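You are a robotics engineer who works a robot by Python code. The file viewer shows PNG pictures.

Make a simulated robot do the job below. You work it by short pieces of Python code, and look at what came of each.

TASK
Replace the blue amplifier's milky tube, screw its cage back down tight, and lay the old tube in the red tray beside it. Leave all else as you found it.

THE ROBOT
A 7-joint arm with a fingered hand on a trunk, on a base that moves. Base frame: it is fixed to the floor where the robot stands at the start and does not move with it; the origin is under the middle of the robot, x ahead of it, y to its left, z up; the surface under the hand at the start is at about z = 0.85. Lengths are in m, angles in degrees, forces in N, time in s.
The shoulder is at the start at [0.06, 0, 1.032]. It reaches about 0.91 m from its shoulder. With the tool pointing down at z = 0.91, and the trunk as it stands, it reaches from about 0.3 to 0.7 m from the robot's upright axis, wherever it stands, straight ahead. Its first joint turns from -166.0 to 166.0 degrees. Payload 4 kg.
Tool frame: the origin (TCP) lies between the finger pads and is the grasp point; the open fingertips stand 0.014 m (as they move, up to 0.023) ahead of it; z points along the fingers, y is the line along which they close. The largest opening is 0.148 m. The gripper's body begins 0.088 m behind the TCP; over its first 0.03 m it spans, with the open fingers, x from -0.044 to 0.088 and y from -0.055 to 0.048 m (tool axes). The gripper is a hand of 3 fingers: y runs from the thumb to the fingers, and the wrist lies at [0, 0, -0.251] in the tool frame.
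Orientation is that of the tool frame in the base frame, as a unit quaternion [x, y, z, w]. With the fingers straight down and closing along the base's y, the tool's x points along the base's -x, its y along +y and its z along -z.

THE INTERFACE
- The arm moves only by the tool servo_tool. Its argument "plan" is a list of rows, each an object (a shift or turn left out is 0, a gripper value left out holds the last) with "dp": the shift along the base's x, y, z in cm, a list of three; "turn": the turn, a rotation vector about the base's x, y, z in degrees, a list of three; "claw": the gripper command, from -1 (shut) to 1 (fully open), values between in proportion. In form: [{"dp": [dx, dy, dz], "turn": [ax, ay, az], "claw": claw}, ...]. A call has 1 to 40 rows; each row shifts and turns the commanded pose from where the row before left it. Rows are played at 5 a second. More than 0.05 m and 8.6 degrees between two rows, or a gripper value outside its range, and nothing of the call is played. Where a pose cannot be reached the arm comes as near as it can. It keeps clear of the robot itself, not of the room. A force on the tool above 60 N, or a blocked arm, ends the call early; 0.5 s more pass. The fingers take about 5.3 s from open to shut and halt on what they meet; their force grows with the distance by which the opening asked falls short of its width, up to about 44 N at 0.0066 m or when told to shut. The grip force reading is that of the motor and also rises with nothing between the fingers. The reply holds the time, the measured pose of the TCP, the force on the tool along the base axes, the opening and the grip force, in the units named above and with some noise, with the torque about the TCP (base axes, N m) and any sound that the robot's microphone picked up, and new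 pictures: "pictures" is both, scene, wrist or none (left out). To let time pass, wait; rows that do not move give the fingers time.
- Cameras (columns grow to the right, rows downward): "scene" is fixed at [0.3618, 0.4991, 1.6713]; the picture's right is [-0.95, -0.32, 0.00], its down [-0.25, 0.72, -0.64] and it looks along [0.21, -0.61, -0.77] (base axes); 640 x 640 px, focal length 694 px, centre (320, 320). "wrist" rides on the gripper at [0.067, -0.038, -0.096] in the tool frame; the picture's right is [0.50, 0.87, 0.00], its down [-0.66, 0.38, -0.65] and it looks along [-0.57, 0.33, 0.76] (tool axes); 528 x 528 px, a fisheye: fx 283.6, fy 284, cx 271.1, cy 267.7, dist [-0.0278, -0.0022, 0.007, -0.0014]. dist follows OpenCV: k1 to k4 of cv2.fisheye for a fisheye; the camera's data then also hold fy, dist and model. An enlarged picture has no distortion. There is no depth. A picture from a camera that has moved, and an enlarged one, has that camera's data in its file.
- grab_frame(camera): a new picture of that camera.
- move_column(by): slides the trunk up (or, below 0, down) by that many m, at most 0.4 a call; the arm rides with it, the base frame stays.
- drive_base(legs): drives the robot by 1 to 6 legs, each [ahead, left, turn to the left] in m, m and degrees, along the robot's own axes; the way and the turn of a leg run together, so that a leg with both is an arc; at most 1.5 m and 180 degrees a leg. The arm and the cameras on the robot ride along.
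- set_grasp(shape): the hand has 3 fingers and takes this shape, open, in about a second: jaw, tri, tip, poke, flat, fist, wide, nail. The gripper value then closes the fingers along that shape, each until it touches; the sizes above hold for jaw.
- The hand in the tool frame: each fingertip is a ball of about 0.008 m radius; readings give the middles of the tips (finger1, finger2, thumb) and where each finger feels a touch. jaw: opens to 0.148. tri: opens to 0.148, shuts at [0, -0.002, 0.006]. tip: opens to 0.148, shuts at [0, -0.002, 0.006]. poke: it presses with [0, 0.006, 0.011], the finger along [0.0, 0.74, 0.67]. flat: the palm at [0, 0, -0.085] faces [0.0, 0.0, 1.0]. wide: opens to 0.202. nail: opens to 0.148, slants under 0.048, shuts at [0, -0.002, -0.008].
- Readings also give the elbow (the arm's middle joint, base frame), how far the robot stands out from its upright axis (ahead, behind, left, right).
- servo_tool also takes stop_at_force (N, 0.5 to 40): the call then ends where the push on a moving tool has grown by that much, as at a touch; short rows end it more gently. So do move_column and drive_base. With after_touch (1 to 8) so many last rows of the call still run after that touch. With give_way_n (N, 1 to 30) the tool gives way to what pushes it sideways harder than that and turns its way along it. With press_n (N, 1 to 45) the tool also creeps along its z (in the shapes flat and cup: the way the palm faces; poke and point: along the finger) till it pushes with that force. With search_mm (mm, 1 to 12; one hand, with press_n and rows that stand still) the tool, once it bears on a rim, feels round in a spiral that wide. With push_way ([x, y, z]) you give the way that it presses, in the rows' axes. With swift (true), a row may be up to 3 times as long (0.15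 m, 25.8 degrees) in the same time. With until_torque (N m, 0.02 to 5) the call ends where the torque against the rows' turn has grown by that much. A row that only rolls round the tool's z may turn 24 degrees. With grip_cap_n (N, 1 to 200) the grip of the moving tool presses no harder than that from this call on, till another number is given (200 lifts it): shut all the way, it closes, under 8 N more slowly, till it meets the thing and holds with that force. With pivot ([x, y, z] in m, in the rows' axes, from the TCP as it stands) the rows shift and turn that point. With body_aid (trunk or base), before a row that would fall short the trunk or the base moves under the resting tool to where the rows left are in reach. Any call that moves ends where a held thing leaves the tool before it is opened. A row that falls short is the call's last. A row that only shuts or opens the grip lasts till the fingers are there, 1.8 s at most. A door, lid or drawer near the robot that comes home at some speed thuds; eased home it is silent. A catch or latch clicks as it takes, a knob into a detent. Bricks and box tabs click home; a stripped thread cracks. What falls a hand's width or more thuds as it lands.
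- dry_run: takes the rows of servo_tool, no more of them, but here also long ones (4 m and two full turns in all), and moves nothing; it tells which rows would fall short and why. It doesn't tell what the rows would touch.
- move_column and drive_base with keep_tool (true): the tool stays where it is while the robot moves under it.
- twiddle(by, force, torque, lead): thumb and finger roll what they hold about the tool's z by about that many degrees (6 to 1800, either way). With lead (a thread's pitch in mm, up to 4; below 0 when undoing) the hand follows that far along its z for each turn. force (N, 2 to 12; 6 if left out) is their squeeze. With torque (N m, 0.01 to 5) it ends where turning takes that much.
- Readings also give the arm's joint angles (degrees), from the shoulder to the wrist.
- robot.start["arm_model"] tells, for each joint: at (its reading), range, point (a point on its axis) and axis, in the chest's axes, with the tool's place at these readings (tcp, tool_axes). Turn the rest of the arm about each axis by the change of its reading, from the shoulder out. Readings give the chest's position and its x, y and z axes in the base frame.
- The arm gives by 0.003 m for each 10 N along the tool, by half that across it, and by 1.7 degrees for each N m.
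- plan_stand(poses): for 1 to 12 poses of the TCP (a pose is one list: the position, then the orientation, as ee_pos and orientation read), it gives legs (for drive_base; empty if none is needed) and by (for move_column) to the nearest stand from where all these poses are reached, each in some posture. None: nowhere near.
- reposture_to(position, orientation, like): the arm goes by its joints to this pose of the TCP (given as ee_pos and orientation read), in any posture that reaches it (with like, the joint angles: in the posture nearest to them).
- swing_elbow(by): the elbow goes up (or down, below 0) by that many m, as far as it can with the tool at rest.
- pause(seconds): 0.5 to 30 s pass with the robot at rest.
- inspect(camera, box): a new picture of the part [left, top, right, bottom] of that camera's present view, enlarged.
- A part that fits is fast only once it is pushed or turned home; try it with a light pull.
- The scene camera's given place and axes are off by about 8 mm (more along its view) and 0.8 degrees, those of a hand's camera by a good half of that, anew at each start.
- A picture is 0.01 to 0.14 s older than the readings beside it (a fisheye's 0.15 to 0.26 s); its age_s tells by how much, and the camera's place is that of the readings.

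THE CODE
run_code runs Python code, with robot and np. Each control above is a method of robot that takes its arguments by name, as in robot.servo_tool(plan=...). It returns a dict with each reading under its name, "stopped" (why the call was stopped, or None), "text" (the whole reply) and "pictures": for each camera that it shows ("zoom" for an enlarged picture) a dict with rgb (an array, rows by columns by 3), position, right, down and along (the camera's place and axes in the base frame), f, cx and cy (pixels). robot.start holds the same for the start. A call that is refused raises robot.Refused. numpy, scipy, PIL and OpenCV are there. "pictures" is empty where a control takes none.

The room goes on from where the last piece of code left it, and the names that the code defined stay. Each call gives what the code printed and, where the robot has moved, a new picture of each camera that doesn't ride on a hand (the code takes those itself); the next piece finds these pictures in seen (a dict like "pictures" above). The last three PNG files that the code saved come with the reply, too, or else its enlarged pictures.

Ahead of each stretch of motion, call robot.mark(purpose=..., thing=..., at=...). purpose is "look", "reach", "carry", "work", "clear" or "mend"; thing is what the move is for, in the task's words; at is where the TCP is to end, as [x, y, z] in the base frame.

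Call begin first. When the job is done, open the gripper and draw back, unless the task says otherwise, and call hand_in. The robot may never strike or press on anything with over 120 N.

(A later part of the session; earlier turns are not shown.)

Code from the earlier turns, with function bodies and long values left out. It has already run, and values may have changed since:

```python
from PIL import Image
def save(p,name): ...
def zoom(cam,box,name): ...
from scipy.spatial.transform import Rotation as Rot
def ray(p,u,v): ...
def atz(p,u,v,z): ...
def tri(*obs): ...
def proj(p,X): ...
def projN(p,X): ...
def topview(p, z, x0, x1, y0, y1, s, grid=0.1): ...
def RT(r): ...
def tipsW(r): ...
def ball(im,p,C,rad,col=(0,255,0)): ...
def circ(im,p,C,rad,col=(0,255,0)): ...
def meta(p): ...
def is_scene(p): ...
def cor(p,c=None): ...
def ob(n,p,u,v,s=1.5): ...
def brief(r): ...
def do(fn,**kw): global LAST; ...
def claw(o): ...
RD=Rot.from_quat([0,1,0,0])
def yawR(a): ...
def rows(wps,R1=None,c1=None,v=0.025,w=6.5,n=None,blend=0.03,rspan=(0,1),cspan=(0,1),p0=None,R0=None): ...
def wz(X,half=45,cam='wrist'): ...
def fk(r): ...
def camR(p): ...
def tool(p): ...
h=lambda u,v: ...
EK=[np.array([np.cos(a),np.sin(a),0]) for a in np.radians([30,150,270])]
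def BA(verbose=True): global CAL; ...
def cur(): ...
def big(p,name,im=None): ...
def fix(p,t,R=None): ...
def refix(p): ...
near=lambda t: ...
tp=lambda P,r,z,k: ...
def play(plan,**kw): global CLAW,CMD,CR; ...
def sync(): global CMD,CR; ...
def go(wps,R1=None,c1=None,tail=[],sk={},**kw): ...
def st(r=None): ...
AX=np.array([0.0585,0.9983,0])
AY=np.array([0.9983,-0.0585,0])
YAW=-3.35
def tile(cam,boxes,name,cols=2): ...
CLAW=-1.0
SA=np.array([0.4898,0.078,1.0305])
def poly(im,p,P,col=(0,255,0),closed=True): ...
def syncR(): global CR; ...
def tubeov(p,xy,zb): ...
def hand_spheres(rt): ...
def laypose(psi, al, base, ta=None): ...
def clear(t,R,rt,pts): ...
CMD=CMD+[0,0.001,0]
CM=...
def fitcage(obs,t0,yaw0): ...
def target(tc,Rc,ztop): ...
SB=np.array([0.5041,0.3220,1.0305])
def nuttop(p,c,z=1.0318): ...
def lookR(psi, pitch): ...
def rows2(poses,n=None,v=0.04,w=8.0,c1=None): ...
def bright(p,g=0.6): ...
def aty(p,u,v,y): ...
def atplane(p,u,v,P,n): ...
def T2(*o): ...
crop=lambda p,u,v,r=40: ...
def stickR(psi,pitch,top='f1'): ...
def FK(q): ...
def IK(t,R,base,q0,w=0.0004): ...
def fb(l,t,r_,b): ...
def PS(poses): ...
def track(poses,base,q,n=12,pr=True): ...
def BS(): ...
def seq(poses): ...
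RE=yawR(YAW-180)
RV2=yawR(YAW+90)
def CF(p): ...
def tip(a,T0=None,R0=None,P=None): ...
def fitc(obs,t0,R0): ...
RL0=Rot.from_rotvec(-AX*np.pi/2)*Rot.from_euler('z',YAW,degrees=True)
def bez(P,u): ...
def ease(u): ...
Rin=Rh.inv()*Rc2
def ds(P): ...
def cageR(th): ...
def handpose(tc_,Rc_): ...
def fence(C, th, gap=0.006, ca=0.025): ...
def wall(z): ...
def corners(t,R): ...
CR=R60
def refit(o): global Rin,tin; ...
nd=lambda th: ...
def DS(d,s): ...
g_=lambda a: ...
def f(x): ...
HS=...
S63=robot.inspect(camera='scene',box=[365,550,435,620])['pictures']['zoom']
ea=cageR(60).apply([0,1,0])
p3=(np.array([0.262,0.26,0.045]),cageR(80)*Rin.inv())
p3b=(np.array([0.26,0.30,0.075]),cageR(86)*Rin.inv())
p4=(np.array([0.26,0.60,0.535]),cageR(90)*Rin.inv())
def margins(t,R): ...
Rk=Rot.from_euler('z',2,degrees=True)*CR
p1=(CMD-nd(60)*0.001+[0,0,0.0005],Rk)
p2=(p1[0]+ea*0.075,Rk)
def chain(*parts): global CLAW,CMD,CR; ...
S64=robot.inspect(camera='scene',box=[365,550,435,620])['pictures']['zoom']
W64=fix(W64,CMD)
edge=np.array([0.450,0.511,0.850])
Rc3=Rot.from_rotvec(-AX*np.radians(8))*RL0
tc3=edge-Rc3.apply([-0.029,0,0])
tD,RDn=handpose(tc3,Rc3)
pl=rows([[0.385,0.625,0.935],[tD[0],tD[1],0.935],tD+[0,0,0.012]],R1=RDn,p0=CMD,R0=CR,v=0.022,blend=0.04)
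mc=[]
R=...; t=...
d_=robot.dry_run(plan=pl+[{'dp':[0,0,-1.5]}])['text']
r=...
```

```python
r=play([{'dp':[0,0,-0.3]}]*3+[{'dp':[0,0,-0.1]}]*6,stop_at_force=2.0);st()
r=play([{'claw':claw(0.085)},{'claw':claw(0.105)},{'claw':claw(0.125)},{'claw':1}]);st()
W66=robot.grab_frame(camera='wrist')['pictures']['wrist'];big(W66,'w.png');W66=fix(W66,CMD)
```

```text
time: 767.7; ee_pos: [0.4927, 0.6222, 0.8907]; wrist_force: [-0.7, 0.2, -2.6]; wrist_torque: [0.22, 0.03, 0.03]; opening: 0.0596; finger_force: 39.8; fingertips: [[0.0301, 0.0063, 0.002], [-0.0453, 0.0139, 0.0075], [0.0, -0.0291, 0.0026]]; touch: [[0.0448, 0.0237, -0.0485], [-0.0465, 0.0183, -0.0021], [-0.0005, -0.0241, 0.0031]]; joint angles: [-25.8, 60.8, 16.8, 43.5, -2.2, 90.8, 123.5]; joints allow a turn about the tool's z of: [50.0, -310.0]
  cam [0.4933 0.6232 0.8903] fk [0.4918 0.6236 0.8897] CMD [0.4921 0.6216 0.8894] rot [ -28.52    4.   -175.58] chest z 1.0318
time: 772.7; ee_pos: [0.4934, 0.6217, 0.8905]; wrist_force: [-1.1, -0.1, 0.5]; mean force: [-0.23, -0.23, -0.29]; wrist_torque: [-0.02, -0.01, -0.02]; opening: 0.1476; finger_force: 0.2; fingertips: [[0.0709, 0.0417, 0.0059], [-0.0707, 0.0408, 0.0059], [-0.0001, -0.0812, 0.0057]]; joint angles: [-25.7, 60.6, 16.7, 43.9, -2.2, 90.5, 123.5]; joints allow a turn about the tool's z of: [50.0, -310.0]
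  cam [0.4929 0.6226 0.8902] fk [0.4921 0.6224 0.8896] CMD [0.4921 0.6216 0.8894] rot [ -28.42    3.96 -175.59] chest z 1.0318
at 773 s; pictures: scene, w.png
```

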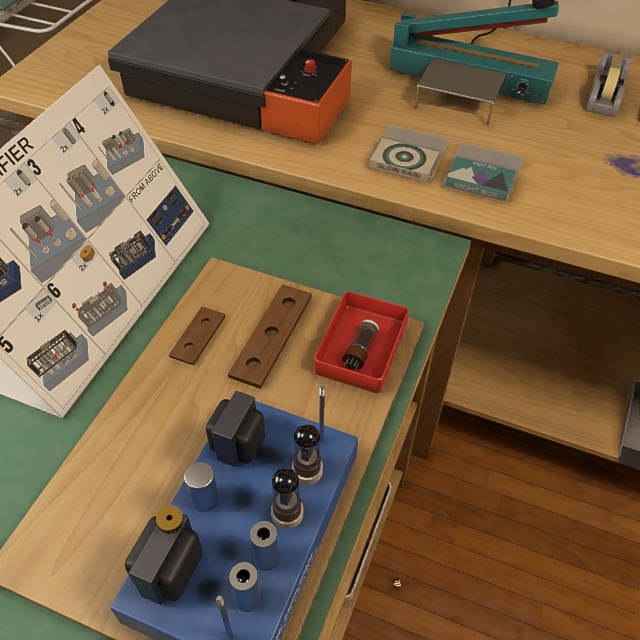

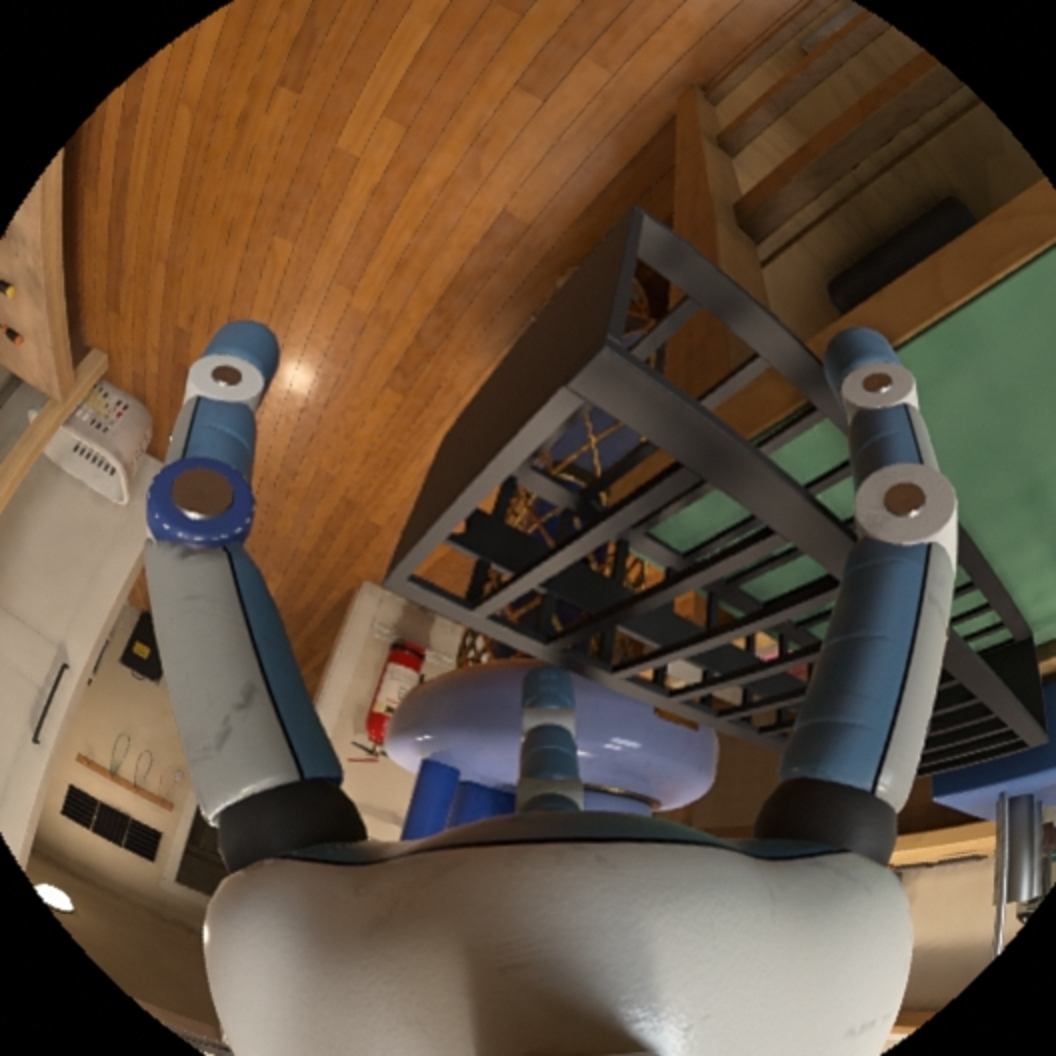

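```python
tc,Rc=fitc([('bBf',W66,*h(636,204),.7),('bBt',W66,*h(604,345),.7),('tBt',W66,*h(382,586),.7),('bAf',W66,*h(1033,634),1),('bAt',W66,*h(1048,742),1)],[0.45,0.511,0.879],RL0)
cg=np.array([tc+Rc.apply([a,b,c]) for a in (-.028,.028) for b in np.linspace(-.134,.134,68) for c in np.linspace(-.101,-0.001,11)]+[tc+Rc.apply([0,b,0]) for b in np.linspace(-.134,.134,68)]+[tc+Rc.apply([a,b,0.016]) for a in (-.006,.006) for b in np.linspace(-.032,.032,9)]+[[0.439+0.0585*(y-0.5),y,0.85] for y in np.linspace(.4,.577,20)])
def hs2(rt):
    S=[];u=(rt-0.02)/0.062
    for e in EK:
        ch=[(rt,0.006,0.009),(rt+0.016*(1-u)-0.001*u,-0.0105-0.005*u,0.0105),(0.051+0.018*u,-0.044-0.005*u,0.014),(0.035,-0.088,0.013)]
        for a,b in zip(ch[:-1],ch[1:]):
            for t in np.linspace(0,1,7):
                r_,z,s=np.array(a)*(1-t)+np.array(b)*t;S.append([*(r_*e+[0,0,z]),s if t in(0,1) else 0.01])
    return np.array(S+[[0,0,-0.118,0.048],[0,0,-0.15,0.038],[0,0,-0.2,0.038],[0,0,-0.251,0.045],[0.076,-0.044,-0.108,0.024]])
def clr(t,R,c,pts):
    S=hs2(0.008+0.037*(c+1));C=t+R.apply(S[:,:3]);return (np.linalg.norm(C[:,None]-pts[None],axis=2)-S[:,3:]).min()
def walk(pl,pts):
    t,R,c=CMD.copy(),CR,CLAW;cl=[]
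    for row in pl:
        t=t+np.array(row.get('dp',[0,0,0]))/100;R=Rot.from_rotvec(row.get('turn',[0,0,0]),degrees=True)*R;c=row.get('claw',c);cl.append(clr(t,R,c,pts))
    return np.round(cl,3)
dy=np.degrees(np.arctan2(*Rc.apply([0,1,0])[:2][::-1]))-90-YAW;print('yaw off',dy)
Qz=Rot.from_euler('z',dy,degrees=True);AXc,AYc=Qz.apply(AX),Qz.apply(AY)
mid=tc+AYc*0.051+AXc*0.112
e1=(np.r_[mid[:2]+[0.003,0],0.915],Rot.from_rotvec(AX*np.radians(7))*RE);e2=(np.r_[mid[:2],0.955],RE)
TH=np.r_[(tc-AYc*0.0162)[:2],0.8742];TH0=TH-AYc*0.024
PB_=np.array([TH0,TH0+[-0.01,0,0.17],e2[0]+[-0.02,-0.01,0.06],e2[0]])
SW=[(bez(PB_,u),Qz*Rot.from_rotvec(-AX*np.pi/2*(1-u))*yawR(YAW+90-270*ease(u))) for u in np.linspace(0,1,31)[::-1][1:]]
pl=chain(([e1,e2],dict(n=7)),(SW,dict(n=40)))
for i,row in enumerate(pl[7:]): row['claw']=float(1+(claw(0.032)-1)*np.clip(i/24,0,1))
print(walk(pl,cg));print(TH)
print(robot.dry_run(plan=seq([e1,e2]+SW+[(TH,SW[-1][1])]))['text'])
```

```text
cage [0.4444 0.5121 0.877 ] [-0.09  0.4   2.09] res [ 0.   0.   0.   0.  -0.  -0.1 -0.4 -0.5  0.3  0.5]
yaw off 2.0897065137498374
[0.008 0.009 0.011 0.011 0.022 0.035 0.04  0.041 0.04  0.039 0.041 0.044 0.048 0.053 0.051 0.052 0.053 0.055 0.056 0.057 0.059 0.06  0.061 0.063
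 0.065 0.066 0.068 0.07  0.071 0.069 0.067 0.064 0.061 0.057 0.054 0.05  0.046 0.043 0.039 0.036 0.033 0.028 0.022 0.016 0.011 0.01  0.011]
[0.4282 0.5124 0.8742]
every row is in reach
fingertips at the last pose, as now bent (base frame): [[0.432, 0.441, 0.834], [0.436, 0.583, 0.835], [0.434, 0.512, 0.957]]
at 773 s; pictures: scene
```

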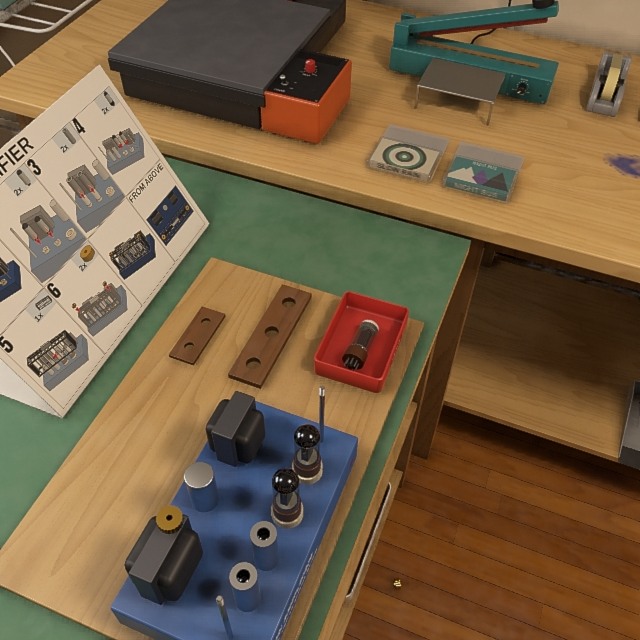

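```python
robot.mark(purpose='reach',thing='cage, by its handle',at=TH.tolist())
r=play(pl[:7]);print(r['stopped'],r['wrist_force'])
if not r['stopped']:
    r=play(pl[7:]);st()
W67=robot.grab_frame(camera='wrist')['pictures']['wrist'];big(W67,'w.png');W67=fix(W67,CMD)
```

```text
None [0.2, 0.1, 0.6]
time: 782.8; ee_pos: [0.4044, 0.5124, 0.8751]; wrist_force: [0.0, 0.0, 0.7]; wrist_torque: [0.0, -0.01, -0.01]; opening: 0.0326; finger_force: 0.0; fingertips: [[0.0217, 0.0112, 0.0066], [-0.0212, 0.0125, 0.0062], [0.0002, -0.0241, 0.006]]; joint angles: [-56.0, 54.5, 6.7, 137.4, -118.0, 100.7, 7.6]; joints allow a turn about the tool's z of: [170.0, -190.0]
  cam [0.4042 0.5129 0.8745] fk [0.4034 0.5143 0.8752] CMD [0.4042 0.5129 0.8742] rot [-70.29 -68.43  68.32] chest z 1.0314
at 783 s; pictures: scene, w.png
```

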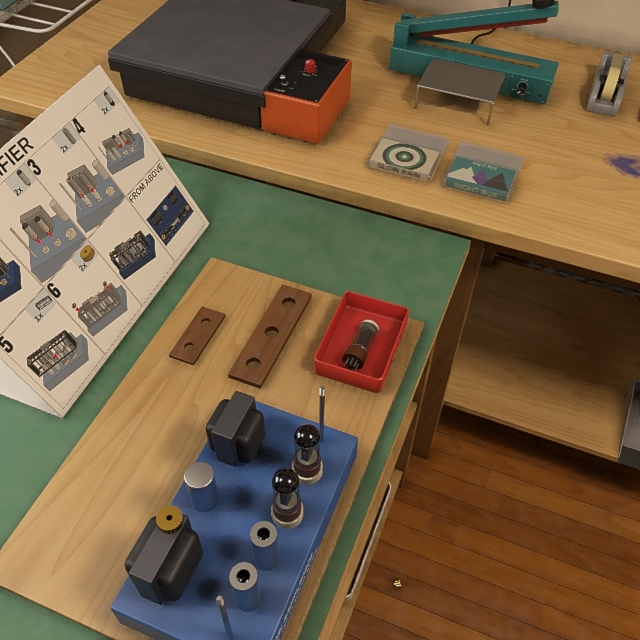

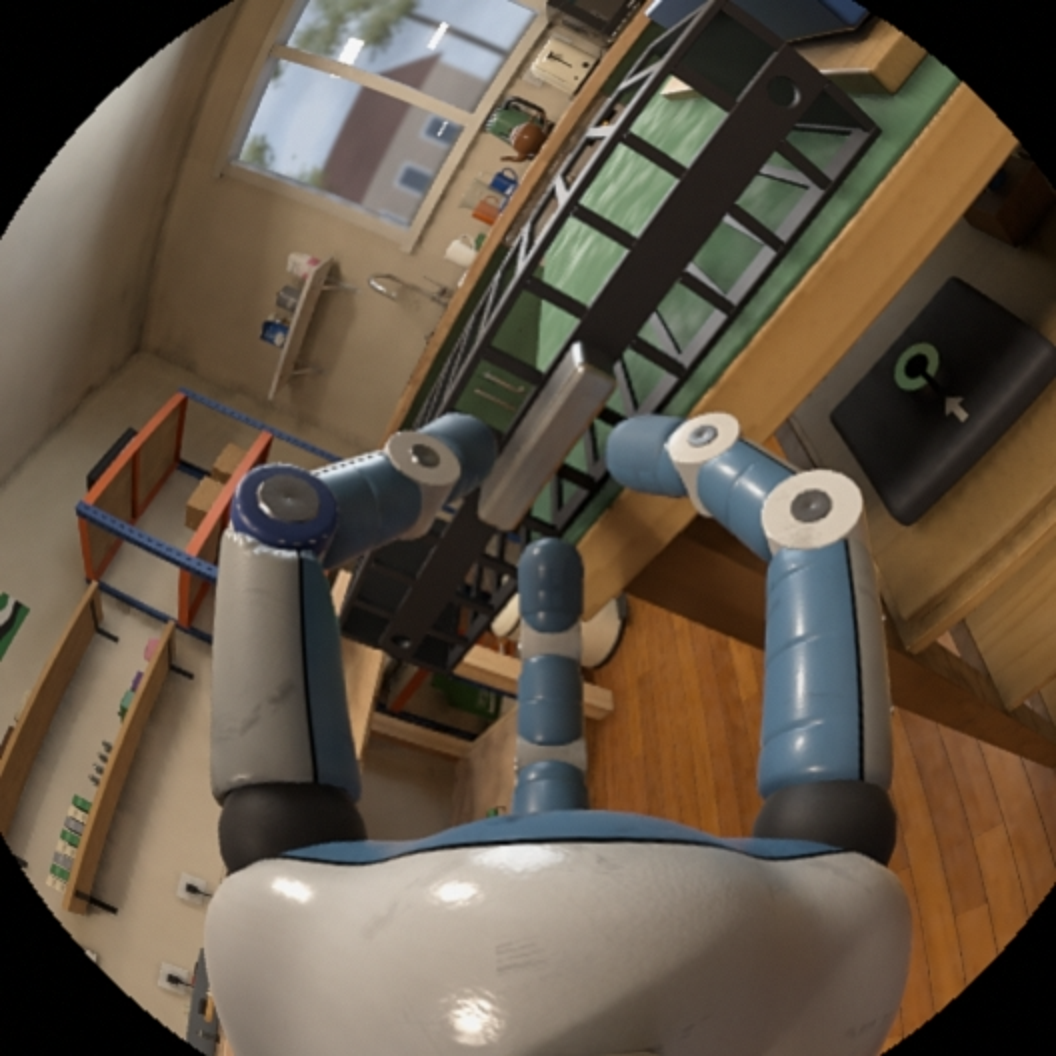

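```python
tc,Rc=fitc([('hA',W67,*h(785,92),.5),('hB',W67,*h(401,641),.5),('tAf',W67,*h(882,130),.7),('tBf',W67,*h(448,674),.7)],tc,Qz*RL0)
TH=np.r_[(tc-AYc*0.0165)[:2],0.8732];print(TH)
r=go([TH],n=5,sk=dict(stop_at_force=2));st()
r=play([{'claw':-1},{},{}],grip_cap_n=24);st()
W68=robot.grab_frame(camera='wrist')['pictures']['wrist'];big(W68,'w.png');W68=fix(W68,CMD)
```

```text
cage [0.4484 0.5147 0.8764] [-0.15 -2.89 -0.03] res [-0.  -0.6 -0.6 -0.1 -0.2  0.9  1.   0.1]
[0.4319 0.515  0.8732]
time: 784.5; ee_pos: [0.4317, 0.5141, 0.874]; wrist_force: [0.6, -1.1, 0.4]; wrist_torque: [0.01, -0.02, -0.01]; opening: 0.0326; finger_force: 0.0; fingertips: [[0.0217, 0.0112, 0.0066], [-0.0212, 0.0125, 0.0062], [0.0002, -0.0241, 0.006]]; joint angles: [-54.1, 54.4, 4.1, 134.7, -122.0, 97.9, 5.7]; joints allow a turn about the tool's z of: [180.0, -190.0]
  cam [0.4311 0.5154 0.8733] fk [0.4304 0.5159 0.8736] CMD [0.4319 0.515  0.8732] rot [-70.12 -68.38  68.25] chest z 1.0315
time: 786.6; ee_pos: [0.432, 0.5143, 0.8735]; wrist_force: [0.4, -0.4, -0.4]; mean force: [-0.06, -0.35, 0.2]; wrist_torque: [0.0, -0.05, 0.01]; opening: 0.0143; finger_force: 24.3; fingertips: [[0.0022, 0.0063, 0.0048], [-0.0069, 0.0077, 0.0022], [0.0001, -0.0158, 0.0061]]; touch: [[0.0009, 0.004, 0.0039], -, [0.0004, -0.012, 0.0053]]; joint angles: [-54.1, 54.5, 4.1, 134.6, -122.0, 97.9, 5.7]; joints allow a turn about the tool's z of: [180.0, -190.0]
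  cam [0.4313 0.5155 0.8728] fk [0.4308 0.5162 0.873 ] CMD [0.4319 0.515  0.8732] rot [-70.18 -68.37  68.31] chest z 1.0315
at 787 s; pictures: scene, w.png
```

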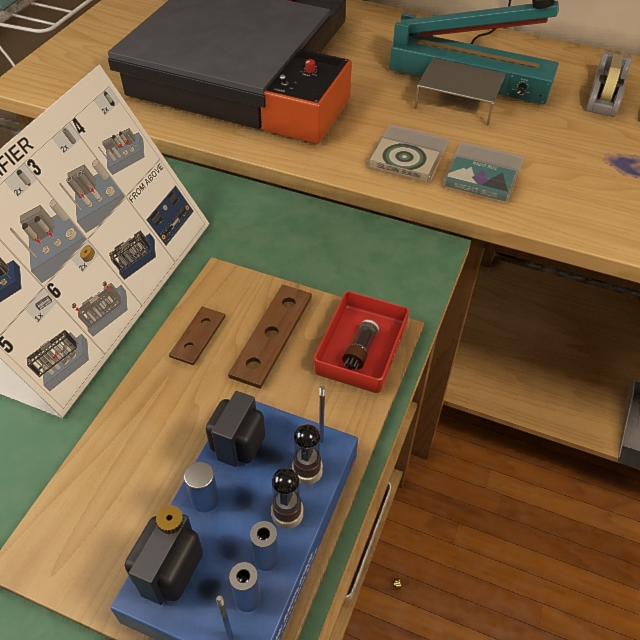

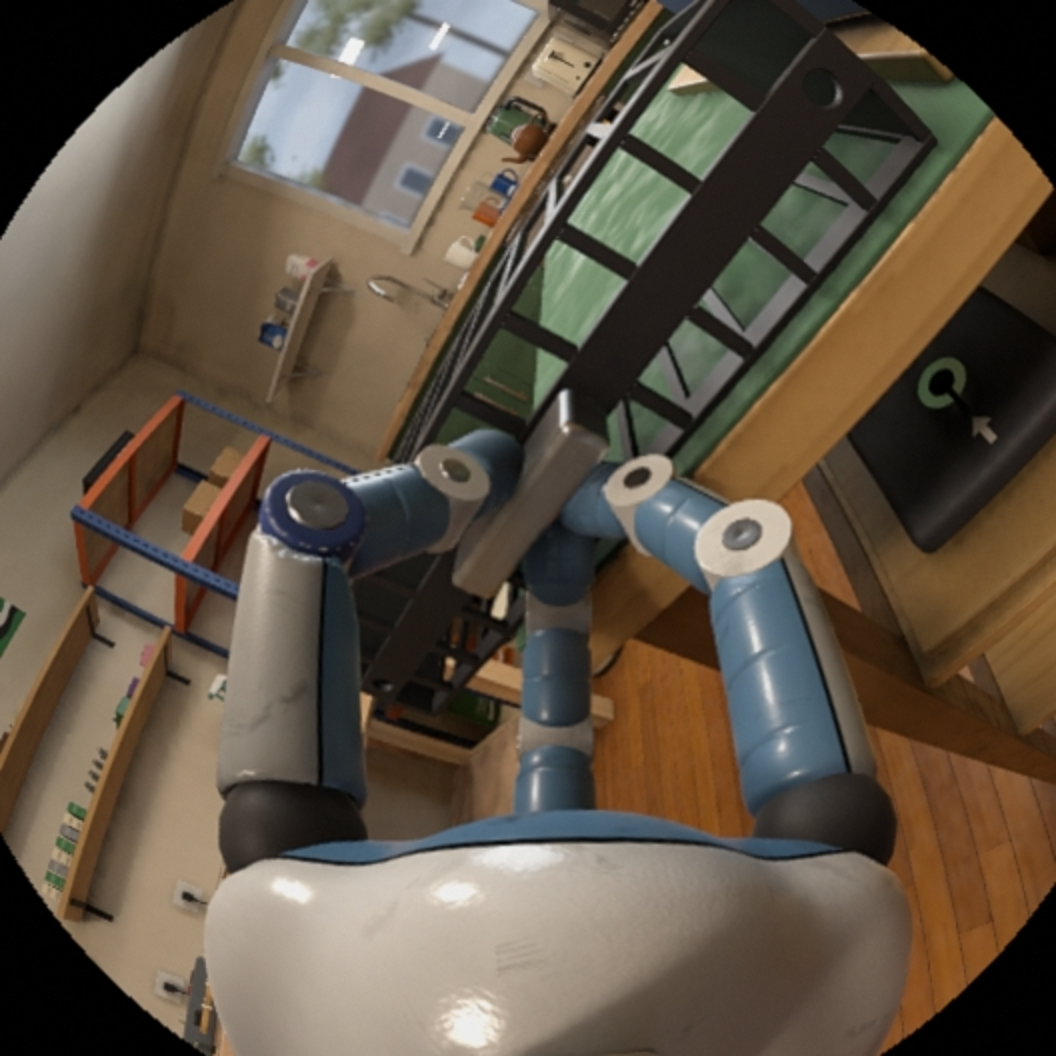

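```python
PV=np.r_[(CMD+AYc*0.1175)[:2],0.850];T0_,R0_=CMD.copy(),CR
up=[(PV+Rot.from_rotvec(AXc*np.radians(a)).apply(T0_-PV),Rot.from_rotvec(AXc*np.radians(a))*R0_) for a in np.arange(3,91,3)]
HV=np.array([0.4925,0.199,1.160])
d_=robot.dry_run(plan=seq(up+[(up[-1][0]+[0,0,0.06],RV2),([0.495,0.51,1.162],RV2),(HV,RV2),(HV-[0,0,0.127],RV2)]))['text'];print(d_)
if d_.startswith('every'):
    robot.mark(purpose='carry',thing='cage, back over the tubes',at=[0.4925,0.2,1.035])
    r=play(rows2(up,w=4.5),stop_at_force=12);st()
    W69=robot.grab_frame(camera='wrist')['pictures']['wrist'];big(W69,'w.png');W69=fix(W69,CMD)
```

```text
every row is in reach
fingertips at the last pose, as now bent (base frame): [[0.487, 0.196, 1.029], [0.486, 0.206, 1.031], [0.509, 0.198, 1.029]]
time: 794.9; ee_pos: [0.5708, 0.5119, 0.9701]; wrist_force: [-0.1, -0.4, -2.9]; wrist_torque: [0.0, 0.03, 0.0]; opening: 0.0143; finger_force: 23.8; fingertips: [[0.0022, 0.0063, 0.0048], [-0.0067, 0.0064, 0.0034], [-0.0005, -0.0173, 0.0046]]; touch: [-, -, [0.0, -0.0118, 0.0051]]; joint angles: [-11.5, 45.8, 25.0, 57.4, -18.2, 79.7, -146.5]; joints allow a turn about the tool's z of: [350.0, -30.0]
  cam [0.5723 0.5119 0.9692] fk [0.5702 0.513  0.9696] CMD [0.5726 0.5119 0.9675] rot [-0.55 -0.23 88.52] chest z 1.0315
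at 795 s; pictures: scene, w.png
```

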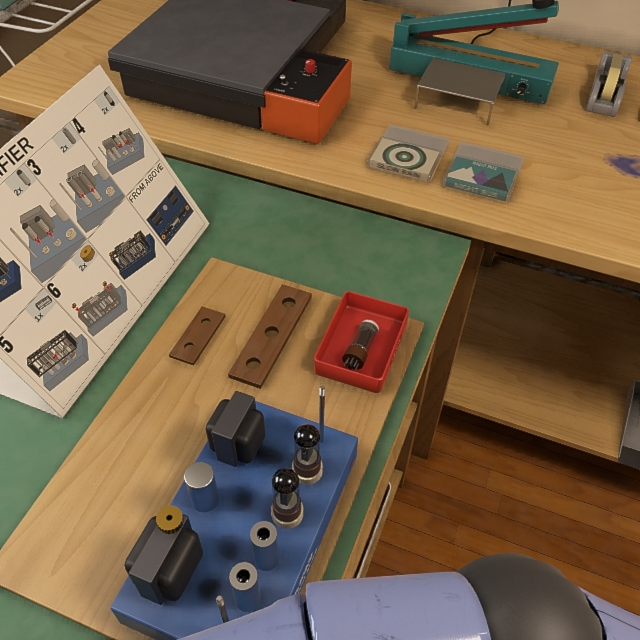

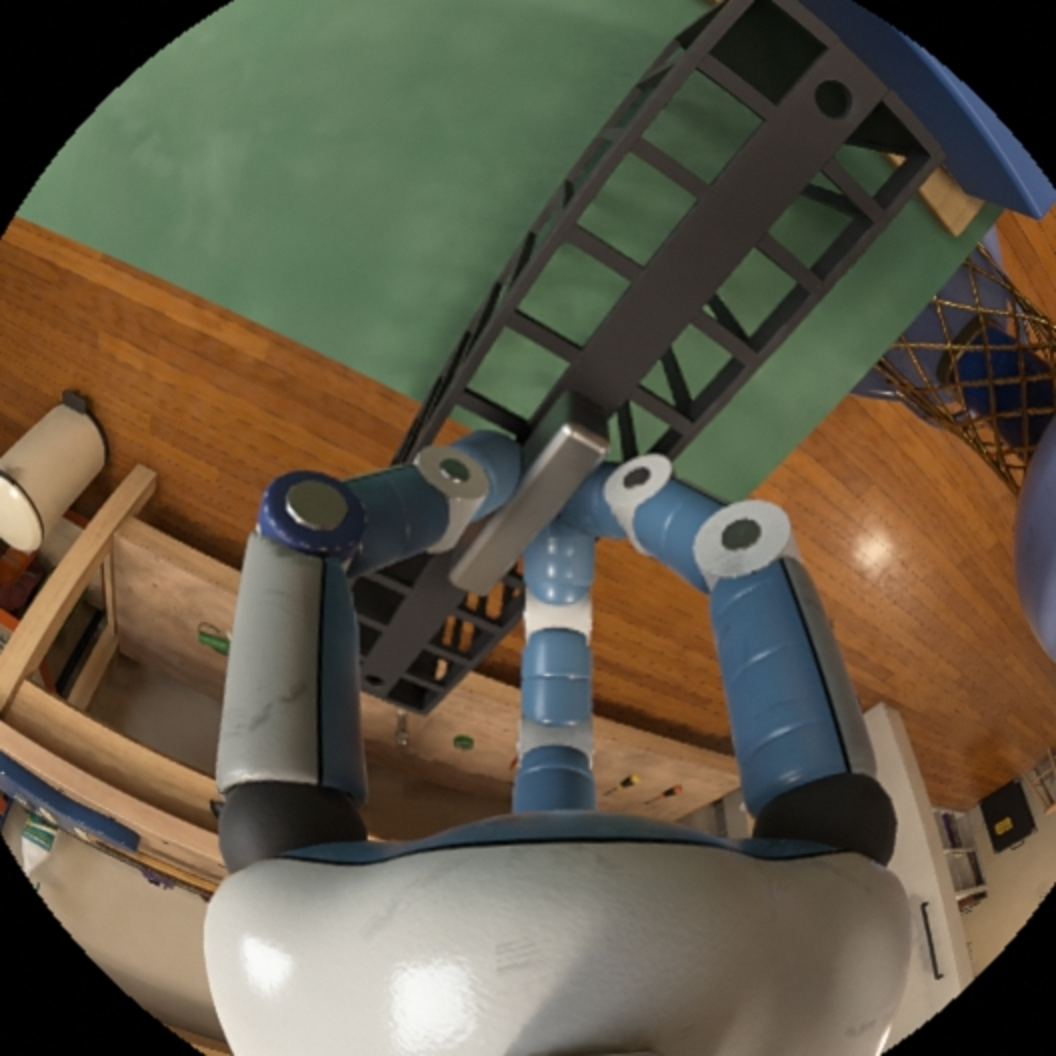

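```python
RC0=Rot.from_euler('z',YAW,degrees=True)
tin=np.array([0,-0.005,0.016]);Rin=RV2.inv()*RC0
refit([('hA',W69,*h(833,98),.5),('hB',W69,*h(374,680),.5),('tAf',W69,*h(944,157),.7),('tBf',W69,*h(424,715),.7)])
a_=CR.apply(Rin.apply([0,1,0]));print(a_)
yw=np.degrees(np.arctan2(a_[1],a_[0]))-90-YAW;Rn=Rot.from_euler('z',-yw,degrees=True)*CR
CT=np.array([0.4969,0.200,1.0185]);HV=CT-Rn.apply(tin);HV[2]=1.165;print(yw,HV)
pl=rows([CMD+[0,0,0.06],[0.497,0.515,1.165],HV],R1=Rn,p0=CMD,R0=CR,v=0.022,blend=0.035)
d_=robot.dry_run(plan=pl)['text'];print(len(pl),d_)
if d_.startswith('every'):
    r=play(pl);st()
    W70=robot.grab_frame(camera='wrist')['pictures']['wrist'];big(W70,'w.png');W70=fix(W70,CMD)
    S70=tile('scene',[[290,290,390,390],[150,510,270,630]],'s.png',2)
```

```text
cage [-0.0057 -0.0053  0.0177] [-0.65  1.9   1.96] res [-0.1  0.8 -0.6 -0.1  0.3 -1.   0.7  0. ]
[ 0.056   0.9979 -0.0334]
0.13660434963333623 [0.4915 0.1944 1.165 ]
33 every row is in reach
fingertips at the last pose, as now bent (base frame): [[0.485, 0.191, 1.161], [0.485, 0.201, 1.163], [0.508, 0.193, 1.161]]
time: 801.9; ee_pos: [0.4917, 0.1931, 1.166]; wrist_force: [0.0, -0.8, -3.1]; wrist_torque: [0.03, -0.01, 0.03]; opening: 0.0143; finger_force: 23.8; fingertips: [[0.0022, 0.0063, 0.0048], [-0.0067, 0.0064, 0.0034], [-0.0005, -0.0173, 0.0046]]; touch: [-, -, [-0.0004, -0.0119, 0.0052]]; joint angles: [44.2, 29.4, 60.0, 60.7, -25.9, 102.2, -172.8]; joints allow a turn about the tool's z of: [360.0, 0.0]
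  cam [0.4923 0.1948 1.166 ] fk [0.4912 0.1946 1.1648] CMD [0.4915 0.1944 1.165 ] rot [-0.08  0.05 88.65] chest z 1.0314
at 802 s; pictures: scene, w.png, s.png
```

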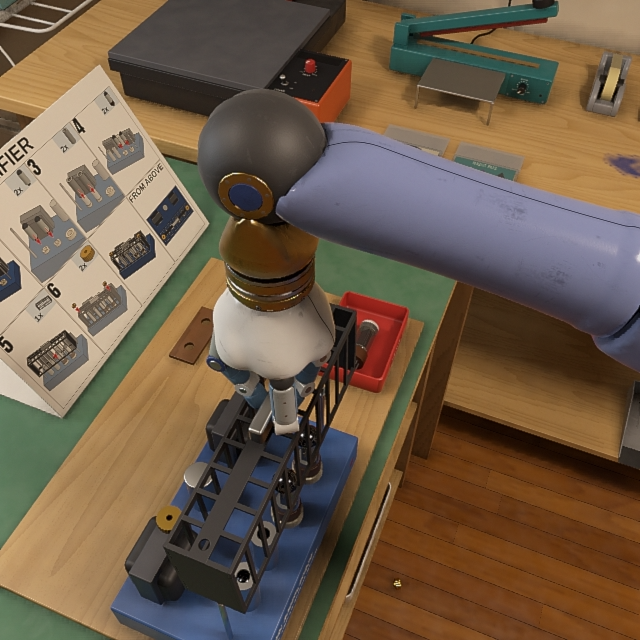

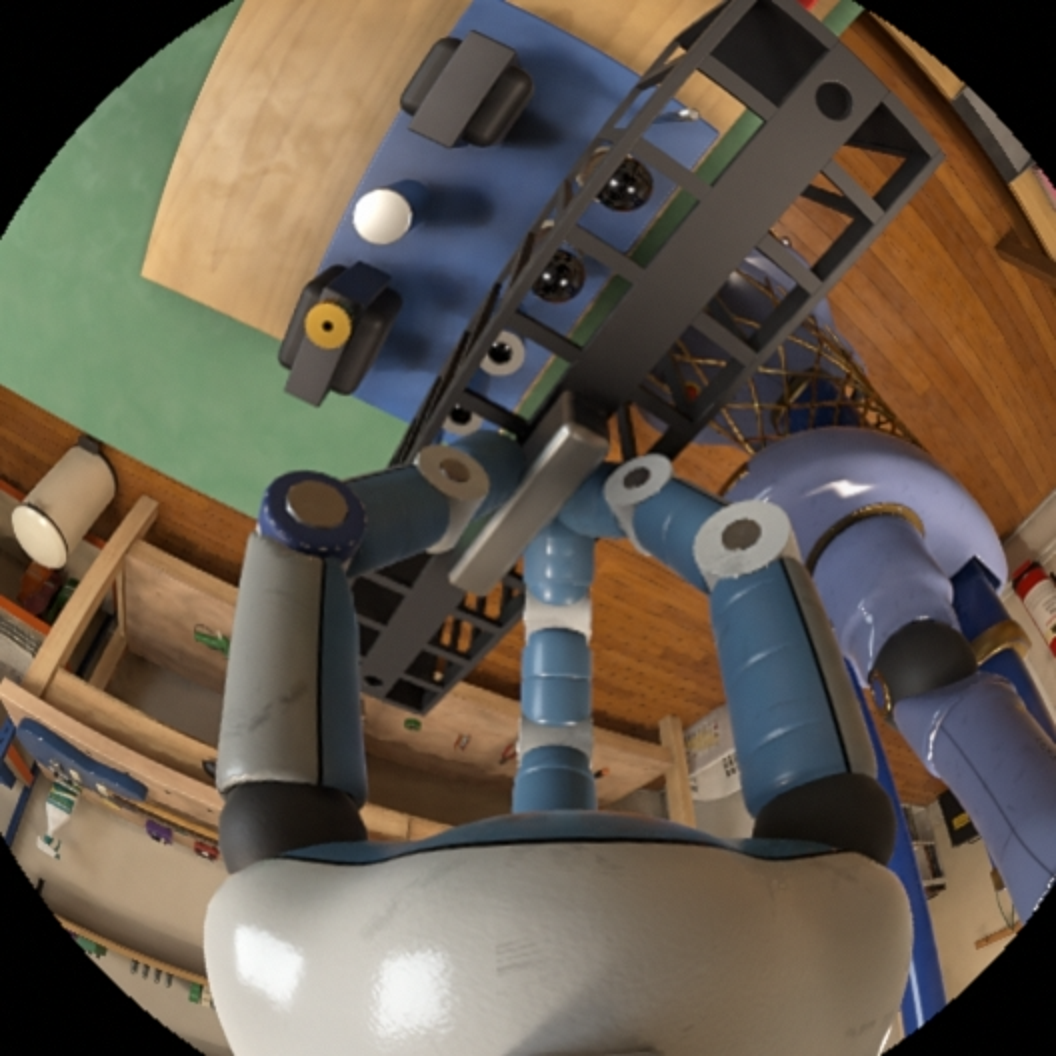

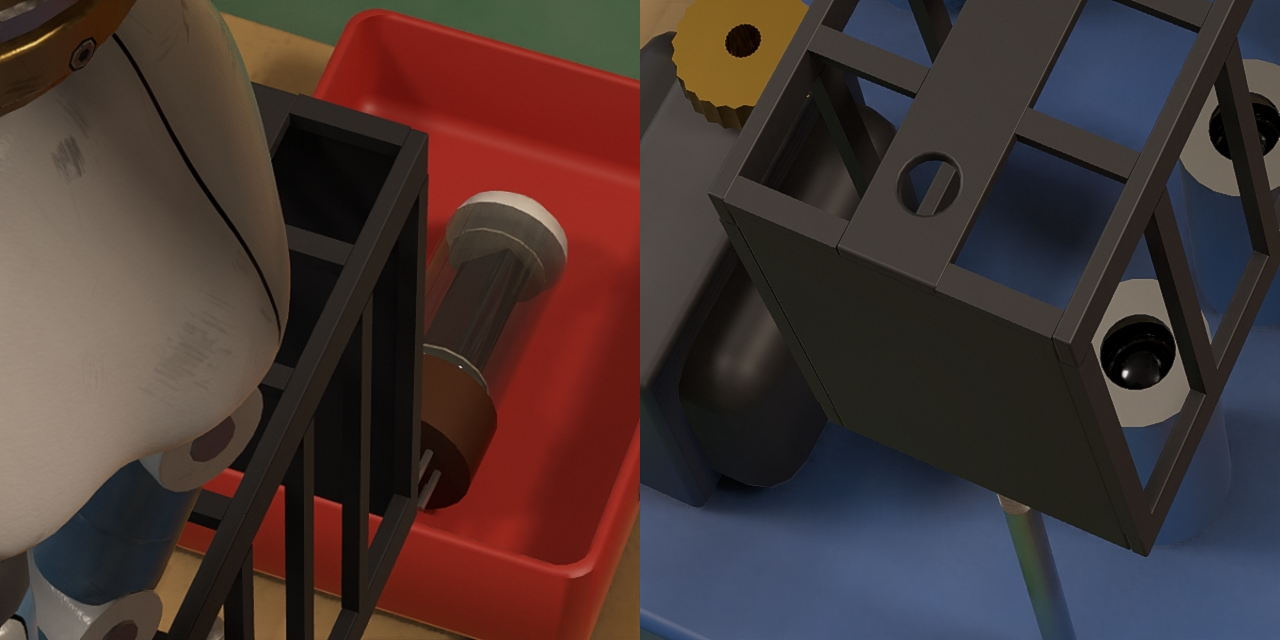

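```python
o70=[('hA',W70,*h(834,100),.7),('hB',W70,*h(374,680),.7),('tAf',W70,*h(945,158),1),('tBf',W70,*h(424,715),1),
('tAf',S70[0],428,133,2),('hB',S70[1],288,184,2),('tBt',S70[1],68,196,2),('tBf',S70[1],430,346,2),('bBf',S70[1],506,557,2),('bBt',S70[1],189,422,2)]
tc,Rc=fitc(o70,[0.497,0.2,1.147],RC0)
Q=RC0*Rc.inv();Rn=Q*CR;CT=np.array([0.4969,0.200,1.0185]);Tn=CT+Q.apply(CMD-tc);print(Tn,(Rn*RD.inv()).as_rotvec(degrees=True))
pl=chain(([(Tn+[0,0,0.119],Rn)],dict(n=4)),([(Tn+[0,0,0.02],Rn)],dict(n=10)))
d_=robot.dry_run(plan=pl)['text'];print(d_)
if d_.startswith('every') and np.degrees(Q.magnitude())<5:
    r=play(pl,stop_at_force=2.5);st()
    W71=robot.grab_frame(camera='wrist')['pictures']['wrist'];W71=fix(W71,CMD)
    W71z=fix(wz(SA,40),CMD);save(W71z,'z.png')
    S71=tile('scene',[[280,360,370,450],[170,550,260,640]],'s.png',2)
```

```text
cage [0.4975 0.1987 1.1492] [-2.15  0.98 -0.01] res [ 3.6 -4.7 -1.4  0.7  3.5 -2.9 -0.   0.7 -0.4  3.1  0.1  2.  -0.7 -0.3 -0.2  0.9  0.   1.2 -0.1  0.1]
[0.4906 0.1951 1.034 ] [ 0.9445 -2.4403 88.603 ]
every row is in reach
fingertips at the last pose, as now bent (base frame): [[0.484, 0.192, 1.05], [0.484, 0.202, 1.052], [0.507, 0.194, 1.051]]
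time: 807.3; ee_pos: [0.4891, 0.1952, 1.0526]; wrist_force: [0.6, 0.4, -2.5]; wrist_torque: [-0.03, 0.04, -0.02]; opening: 0.0143; finger_force: 24.2; fingertips: [[0.0022, 0.0063, 0.0048], [-0.0067, 0.0064, 0.0034], [-0.0005, -0.0173, 0.0046]]; touch: [-, -, [-0.0006, -0.0112, 0.0047]]; joint angles: [54.4, 29.1, 62.6, 84.7, -24.0, 80.3, -170.6]; joints allow a turn about the tool's z of: [360.0, -30.0]
  cam [0.4907 0.1961 1.0533] fk [0.4889 0.1972 1.0525] CMD [0.4906 0.1951 1.054 ] rot [ 0.56 -2.61 88.58] chest z 1.0314
at 807 s; pictures: scene, z.png, s.png
```

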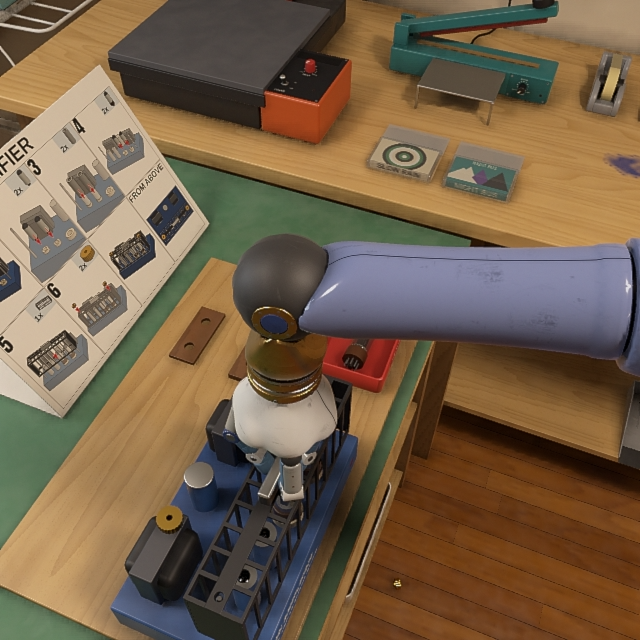

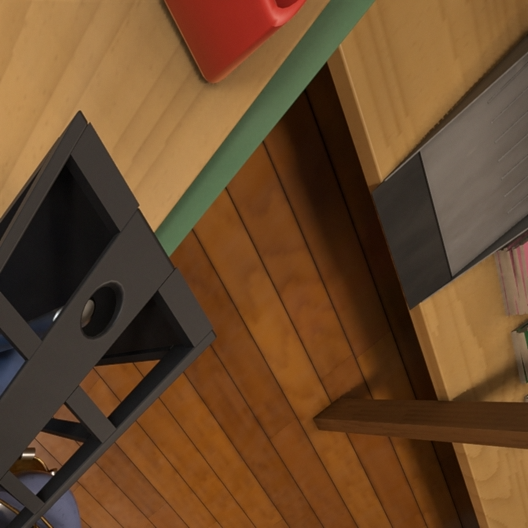

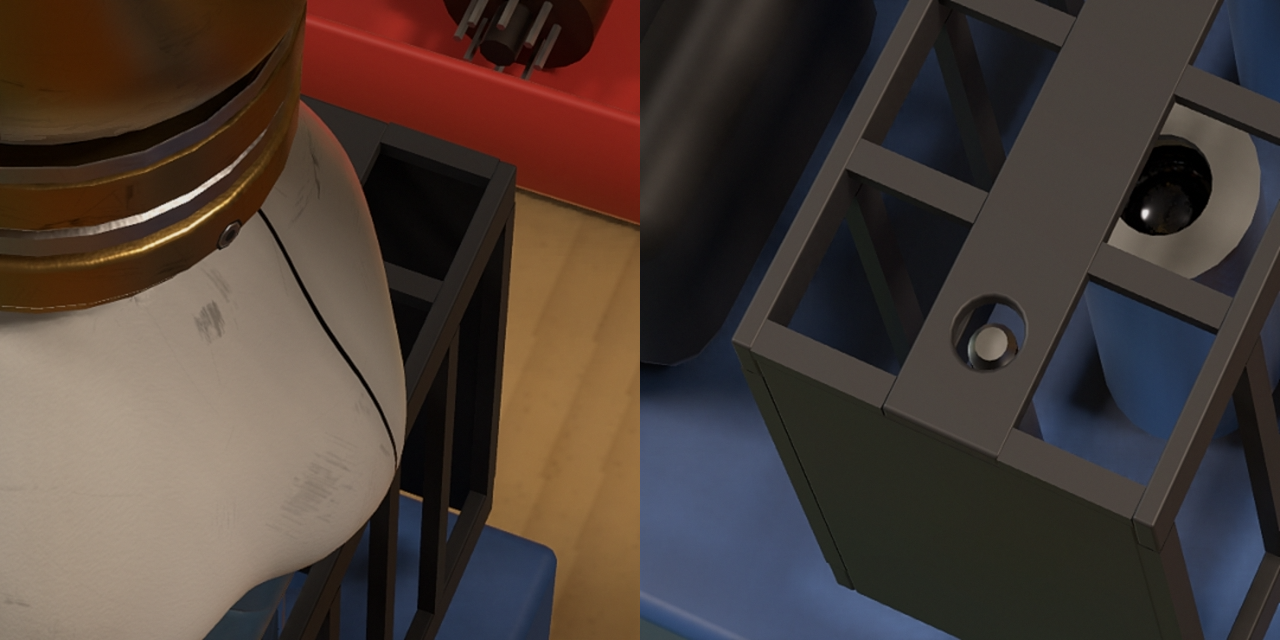

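```python
o71=[('hA',W71z,102,310,3),('tAf',W71z,216,335,3),('tAt',W71z,80,110,3),('tAf',S71[0],516,166,2),('bAf',S71[0],491,508,2),('hB',S71[1],349,334,2),('tBt',S71[1],93,343,2),('tBf',S71[1],511,527,2),('bBt',S71[1],198,585,2)]
tc,Rc=fitc(o71,[0.497,0.2,1.037],RC0)
eA=(SA-(tc+Rc.apply(CM['hA'])))[:2];eB=(SB-(tc+Rc.apply(CM['hB'])))[:2];print(eA,eB,atz(cor(S71[1]),352,344,1.031))
e=(eA+eB)/2;yw=np.degrees((eA[0]-eB[0])/0.2446);print(e,yw)
if np.linalg.norm(e)<0.003:
    r=play([{'dp':[e[0]*100,e[1]*100,-0.1],'turn':[0,0,yw]}]+[{'dp':[0,0,-0.2]}]*10,stop_at_force=2.5);st()
    W72z=fix(wz(SA,40),CMD);save(W72z,'z.png')
    S72=tile('scene',[[280,360,370,450],[170,550,260,640]],'s.png',2)
```

```text
cage [0.4959 0.2011 1.0373] [-0.45  0.13 -0.07] res [ 0.8 -0.6  1.7  0.1  0.7 -2.  -0.6  1.  -0.2  1.6 -0.5  0.8 -1.1 -0.5  1.1  0.9  0.5 -0.1]
[ 0.0012 -0.001 ] [ 0.0009 -0.0012] [0.5036 0.3225 1.031 ]
[ 0.001  -0.0011] 0.07088774681911492
time: 810.0; ee_pos: [0.4905, 0.1926, 1.0345]; wrist_force: [0.5, -0.2, -3.0]; wrist_torque: [-0.02, 0.06, -0.02]; opening: 0.0143; finger_force: 24.4; fingertips: [[0.0022, 0.0063, 0.0048], [-0.0067, 0.0064, 0.0034], [-0.0005, -0.0173, 0.0046]]; touch: [-, -, [-0.0003, -0.0123, 0.0051]]; joint angles: [54.6, 30.0, 61.9, 87.1, -24.8, 77.4, -170.3]; joints allow a turn about the tool's z of: [360.0, -30.0]
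  cam [0.4911 0.1929 1.0338] fk [0.4899 0.1942 1.033 ] CMD [0.4916 0.194  1.033 ] rot [ 0.59 -2.48 88.71] chest z 1.0314
at 810 s; pictures: scene, z.png, s.png
```

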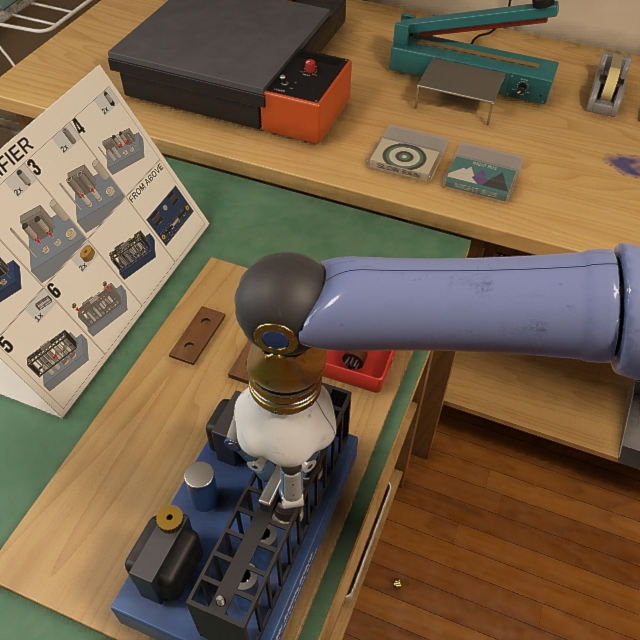

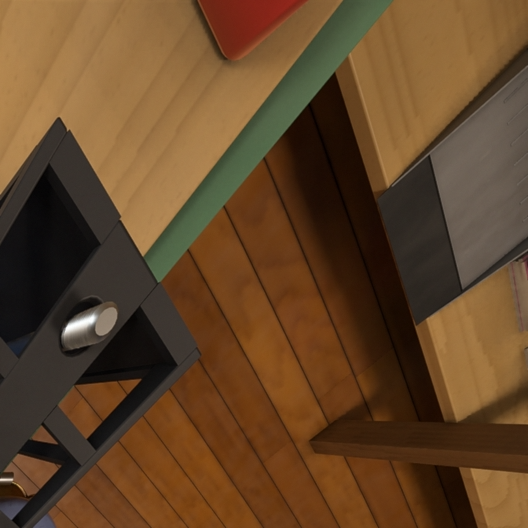

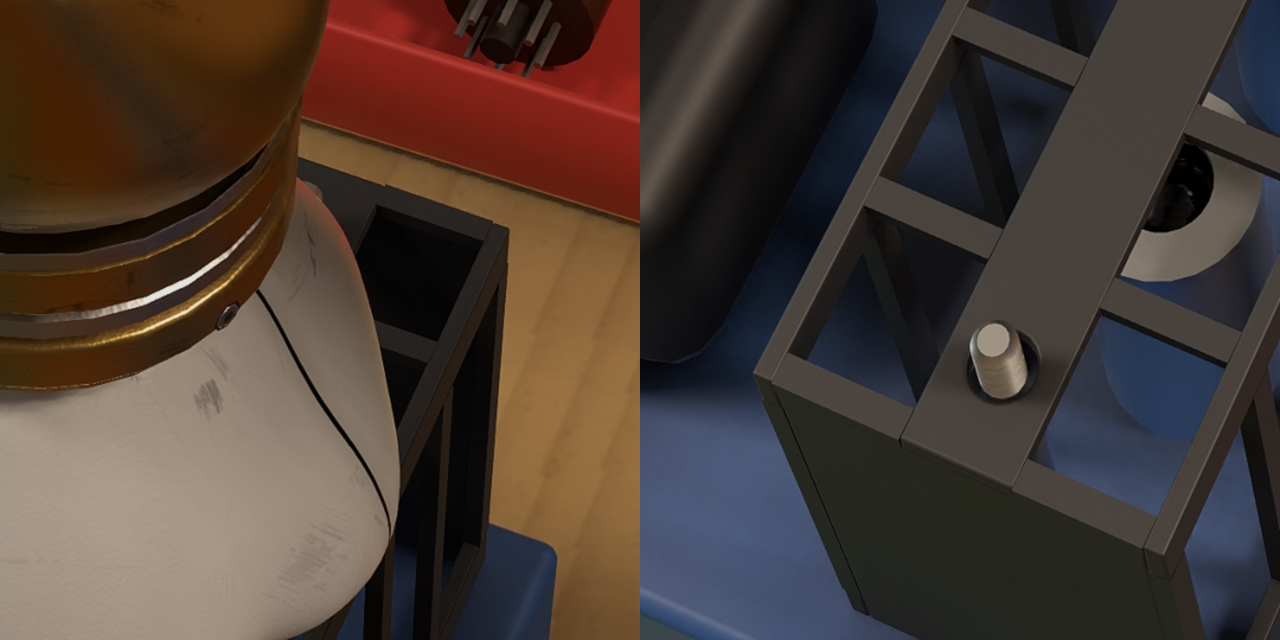

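```python
r=play([{'dp':[0,0,-0.1]}]*3,stop_at_force=2.0);print(r['stopped'],r['ee_pos'],r['wrist_force'])
r=play([{'claw':claw(0.04)}])
PBp=np.array([0.5922,0.2563,0.9993])
robot.mark(purpose='reach',thing='cage nut B',at=PBp.tolist())
r=go([CMD+[0,0,0.032],PBp+[0,0,0.062],PBp+[0,0,0.006]],R1=yawR(80),rspan=(0.2,0.8),v=0.018,blend=0.018,sk=dict(grip_cap_n=4));print(r['stopped'])
r=play([{'dp':[0,0,-0.3]}]*2,stop_at_force=2);st()
zq=CF(zoom('wrist',[195,140,355,300],'z2.png'));print(proj(zq,np.r_[PBp[:2],0.995]))
```

```text
stopped in row 3: the force on the tool changed by as much as was asked; the commanded pose now lies on the row's line, as far along as the tool got [0.4908, 0.1927, 1.034] [0.1, 0.9, -4.2]
None
time: 816.9; ee_pos: [0.5929, 0.2559, 0.9983]; wrist_force: [1.0, -0.3, -0.1]; wrist_torque: [0.02, 0.03, 0.02]; opening: 0.0402; finger_force: 0.0; fingertips: [[0.0238, 0.0143, 0.0059], [-0.024, 0.0141, 0.0068], [0.0008, -0.0287, 0.0058]]; joint angles: [27.1, 46.3, 50.8, 62.1, -34.2, 85.3, -154.3]; joints allow a turn about the tool's z of: [350.0, -20.0]
  cam [0.5926 0.2568 1.0001] fk [0.5921 0.2578 0.9997] CMD [0.5922 0.2563 0.9993] rot [-0.01 -0.   79.9 ] chest z 1.0314
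[266.0105 372.4931]
at 817 s; pictures: scene, z2.png
```

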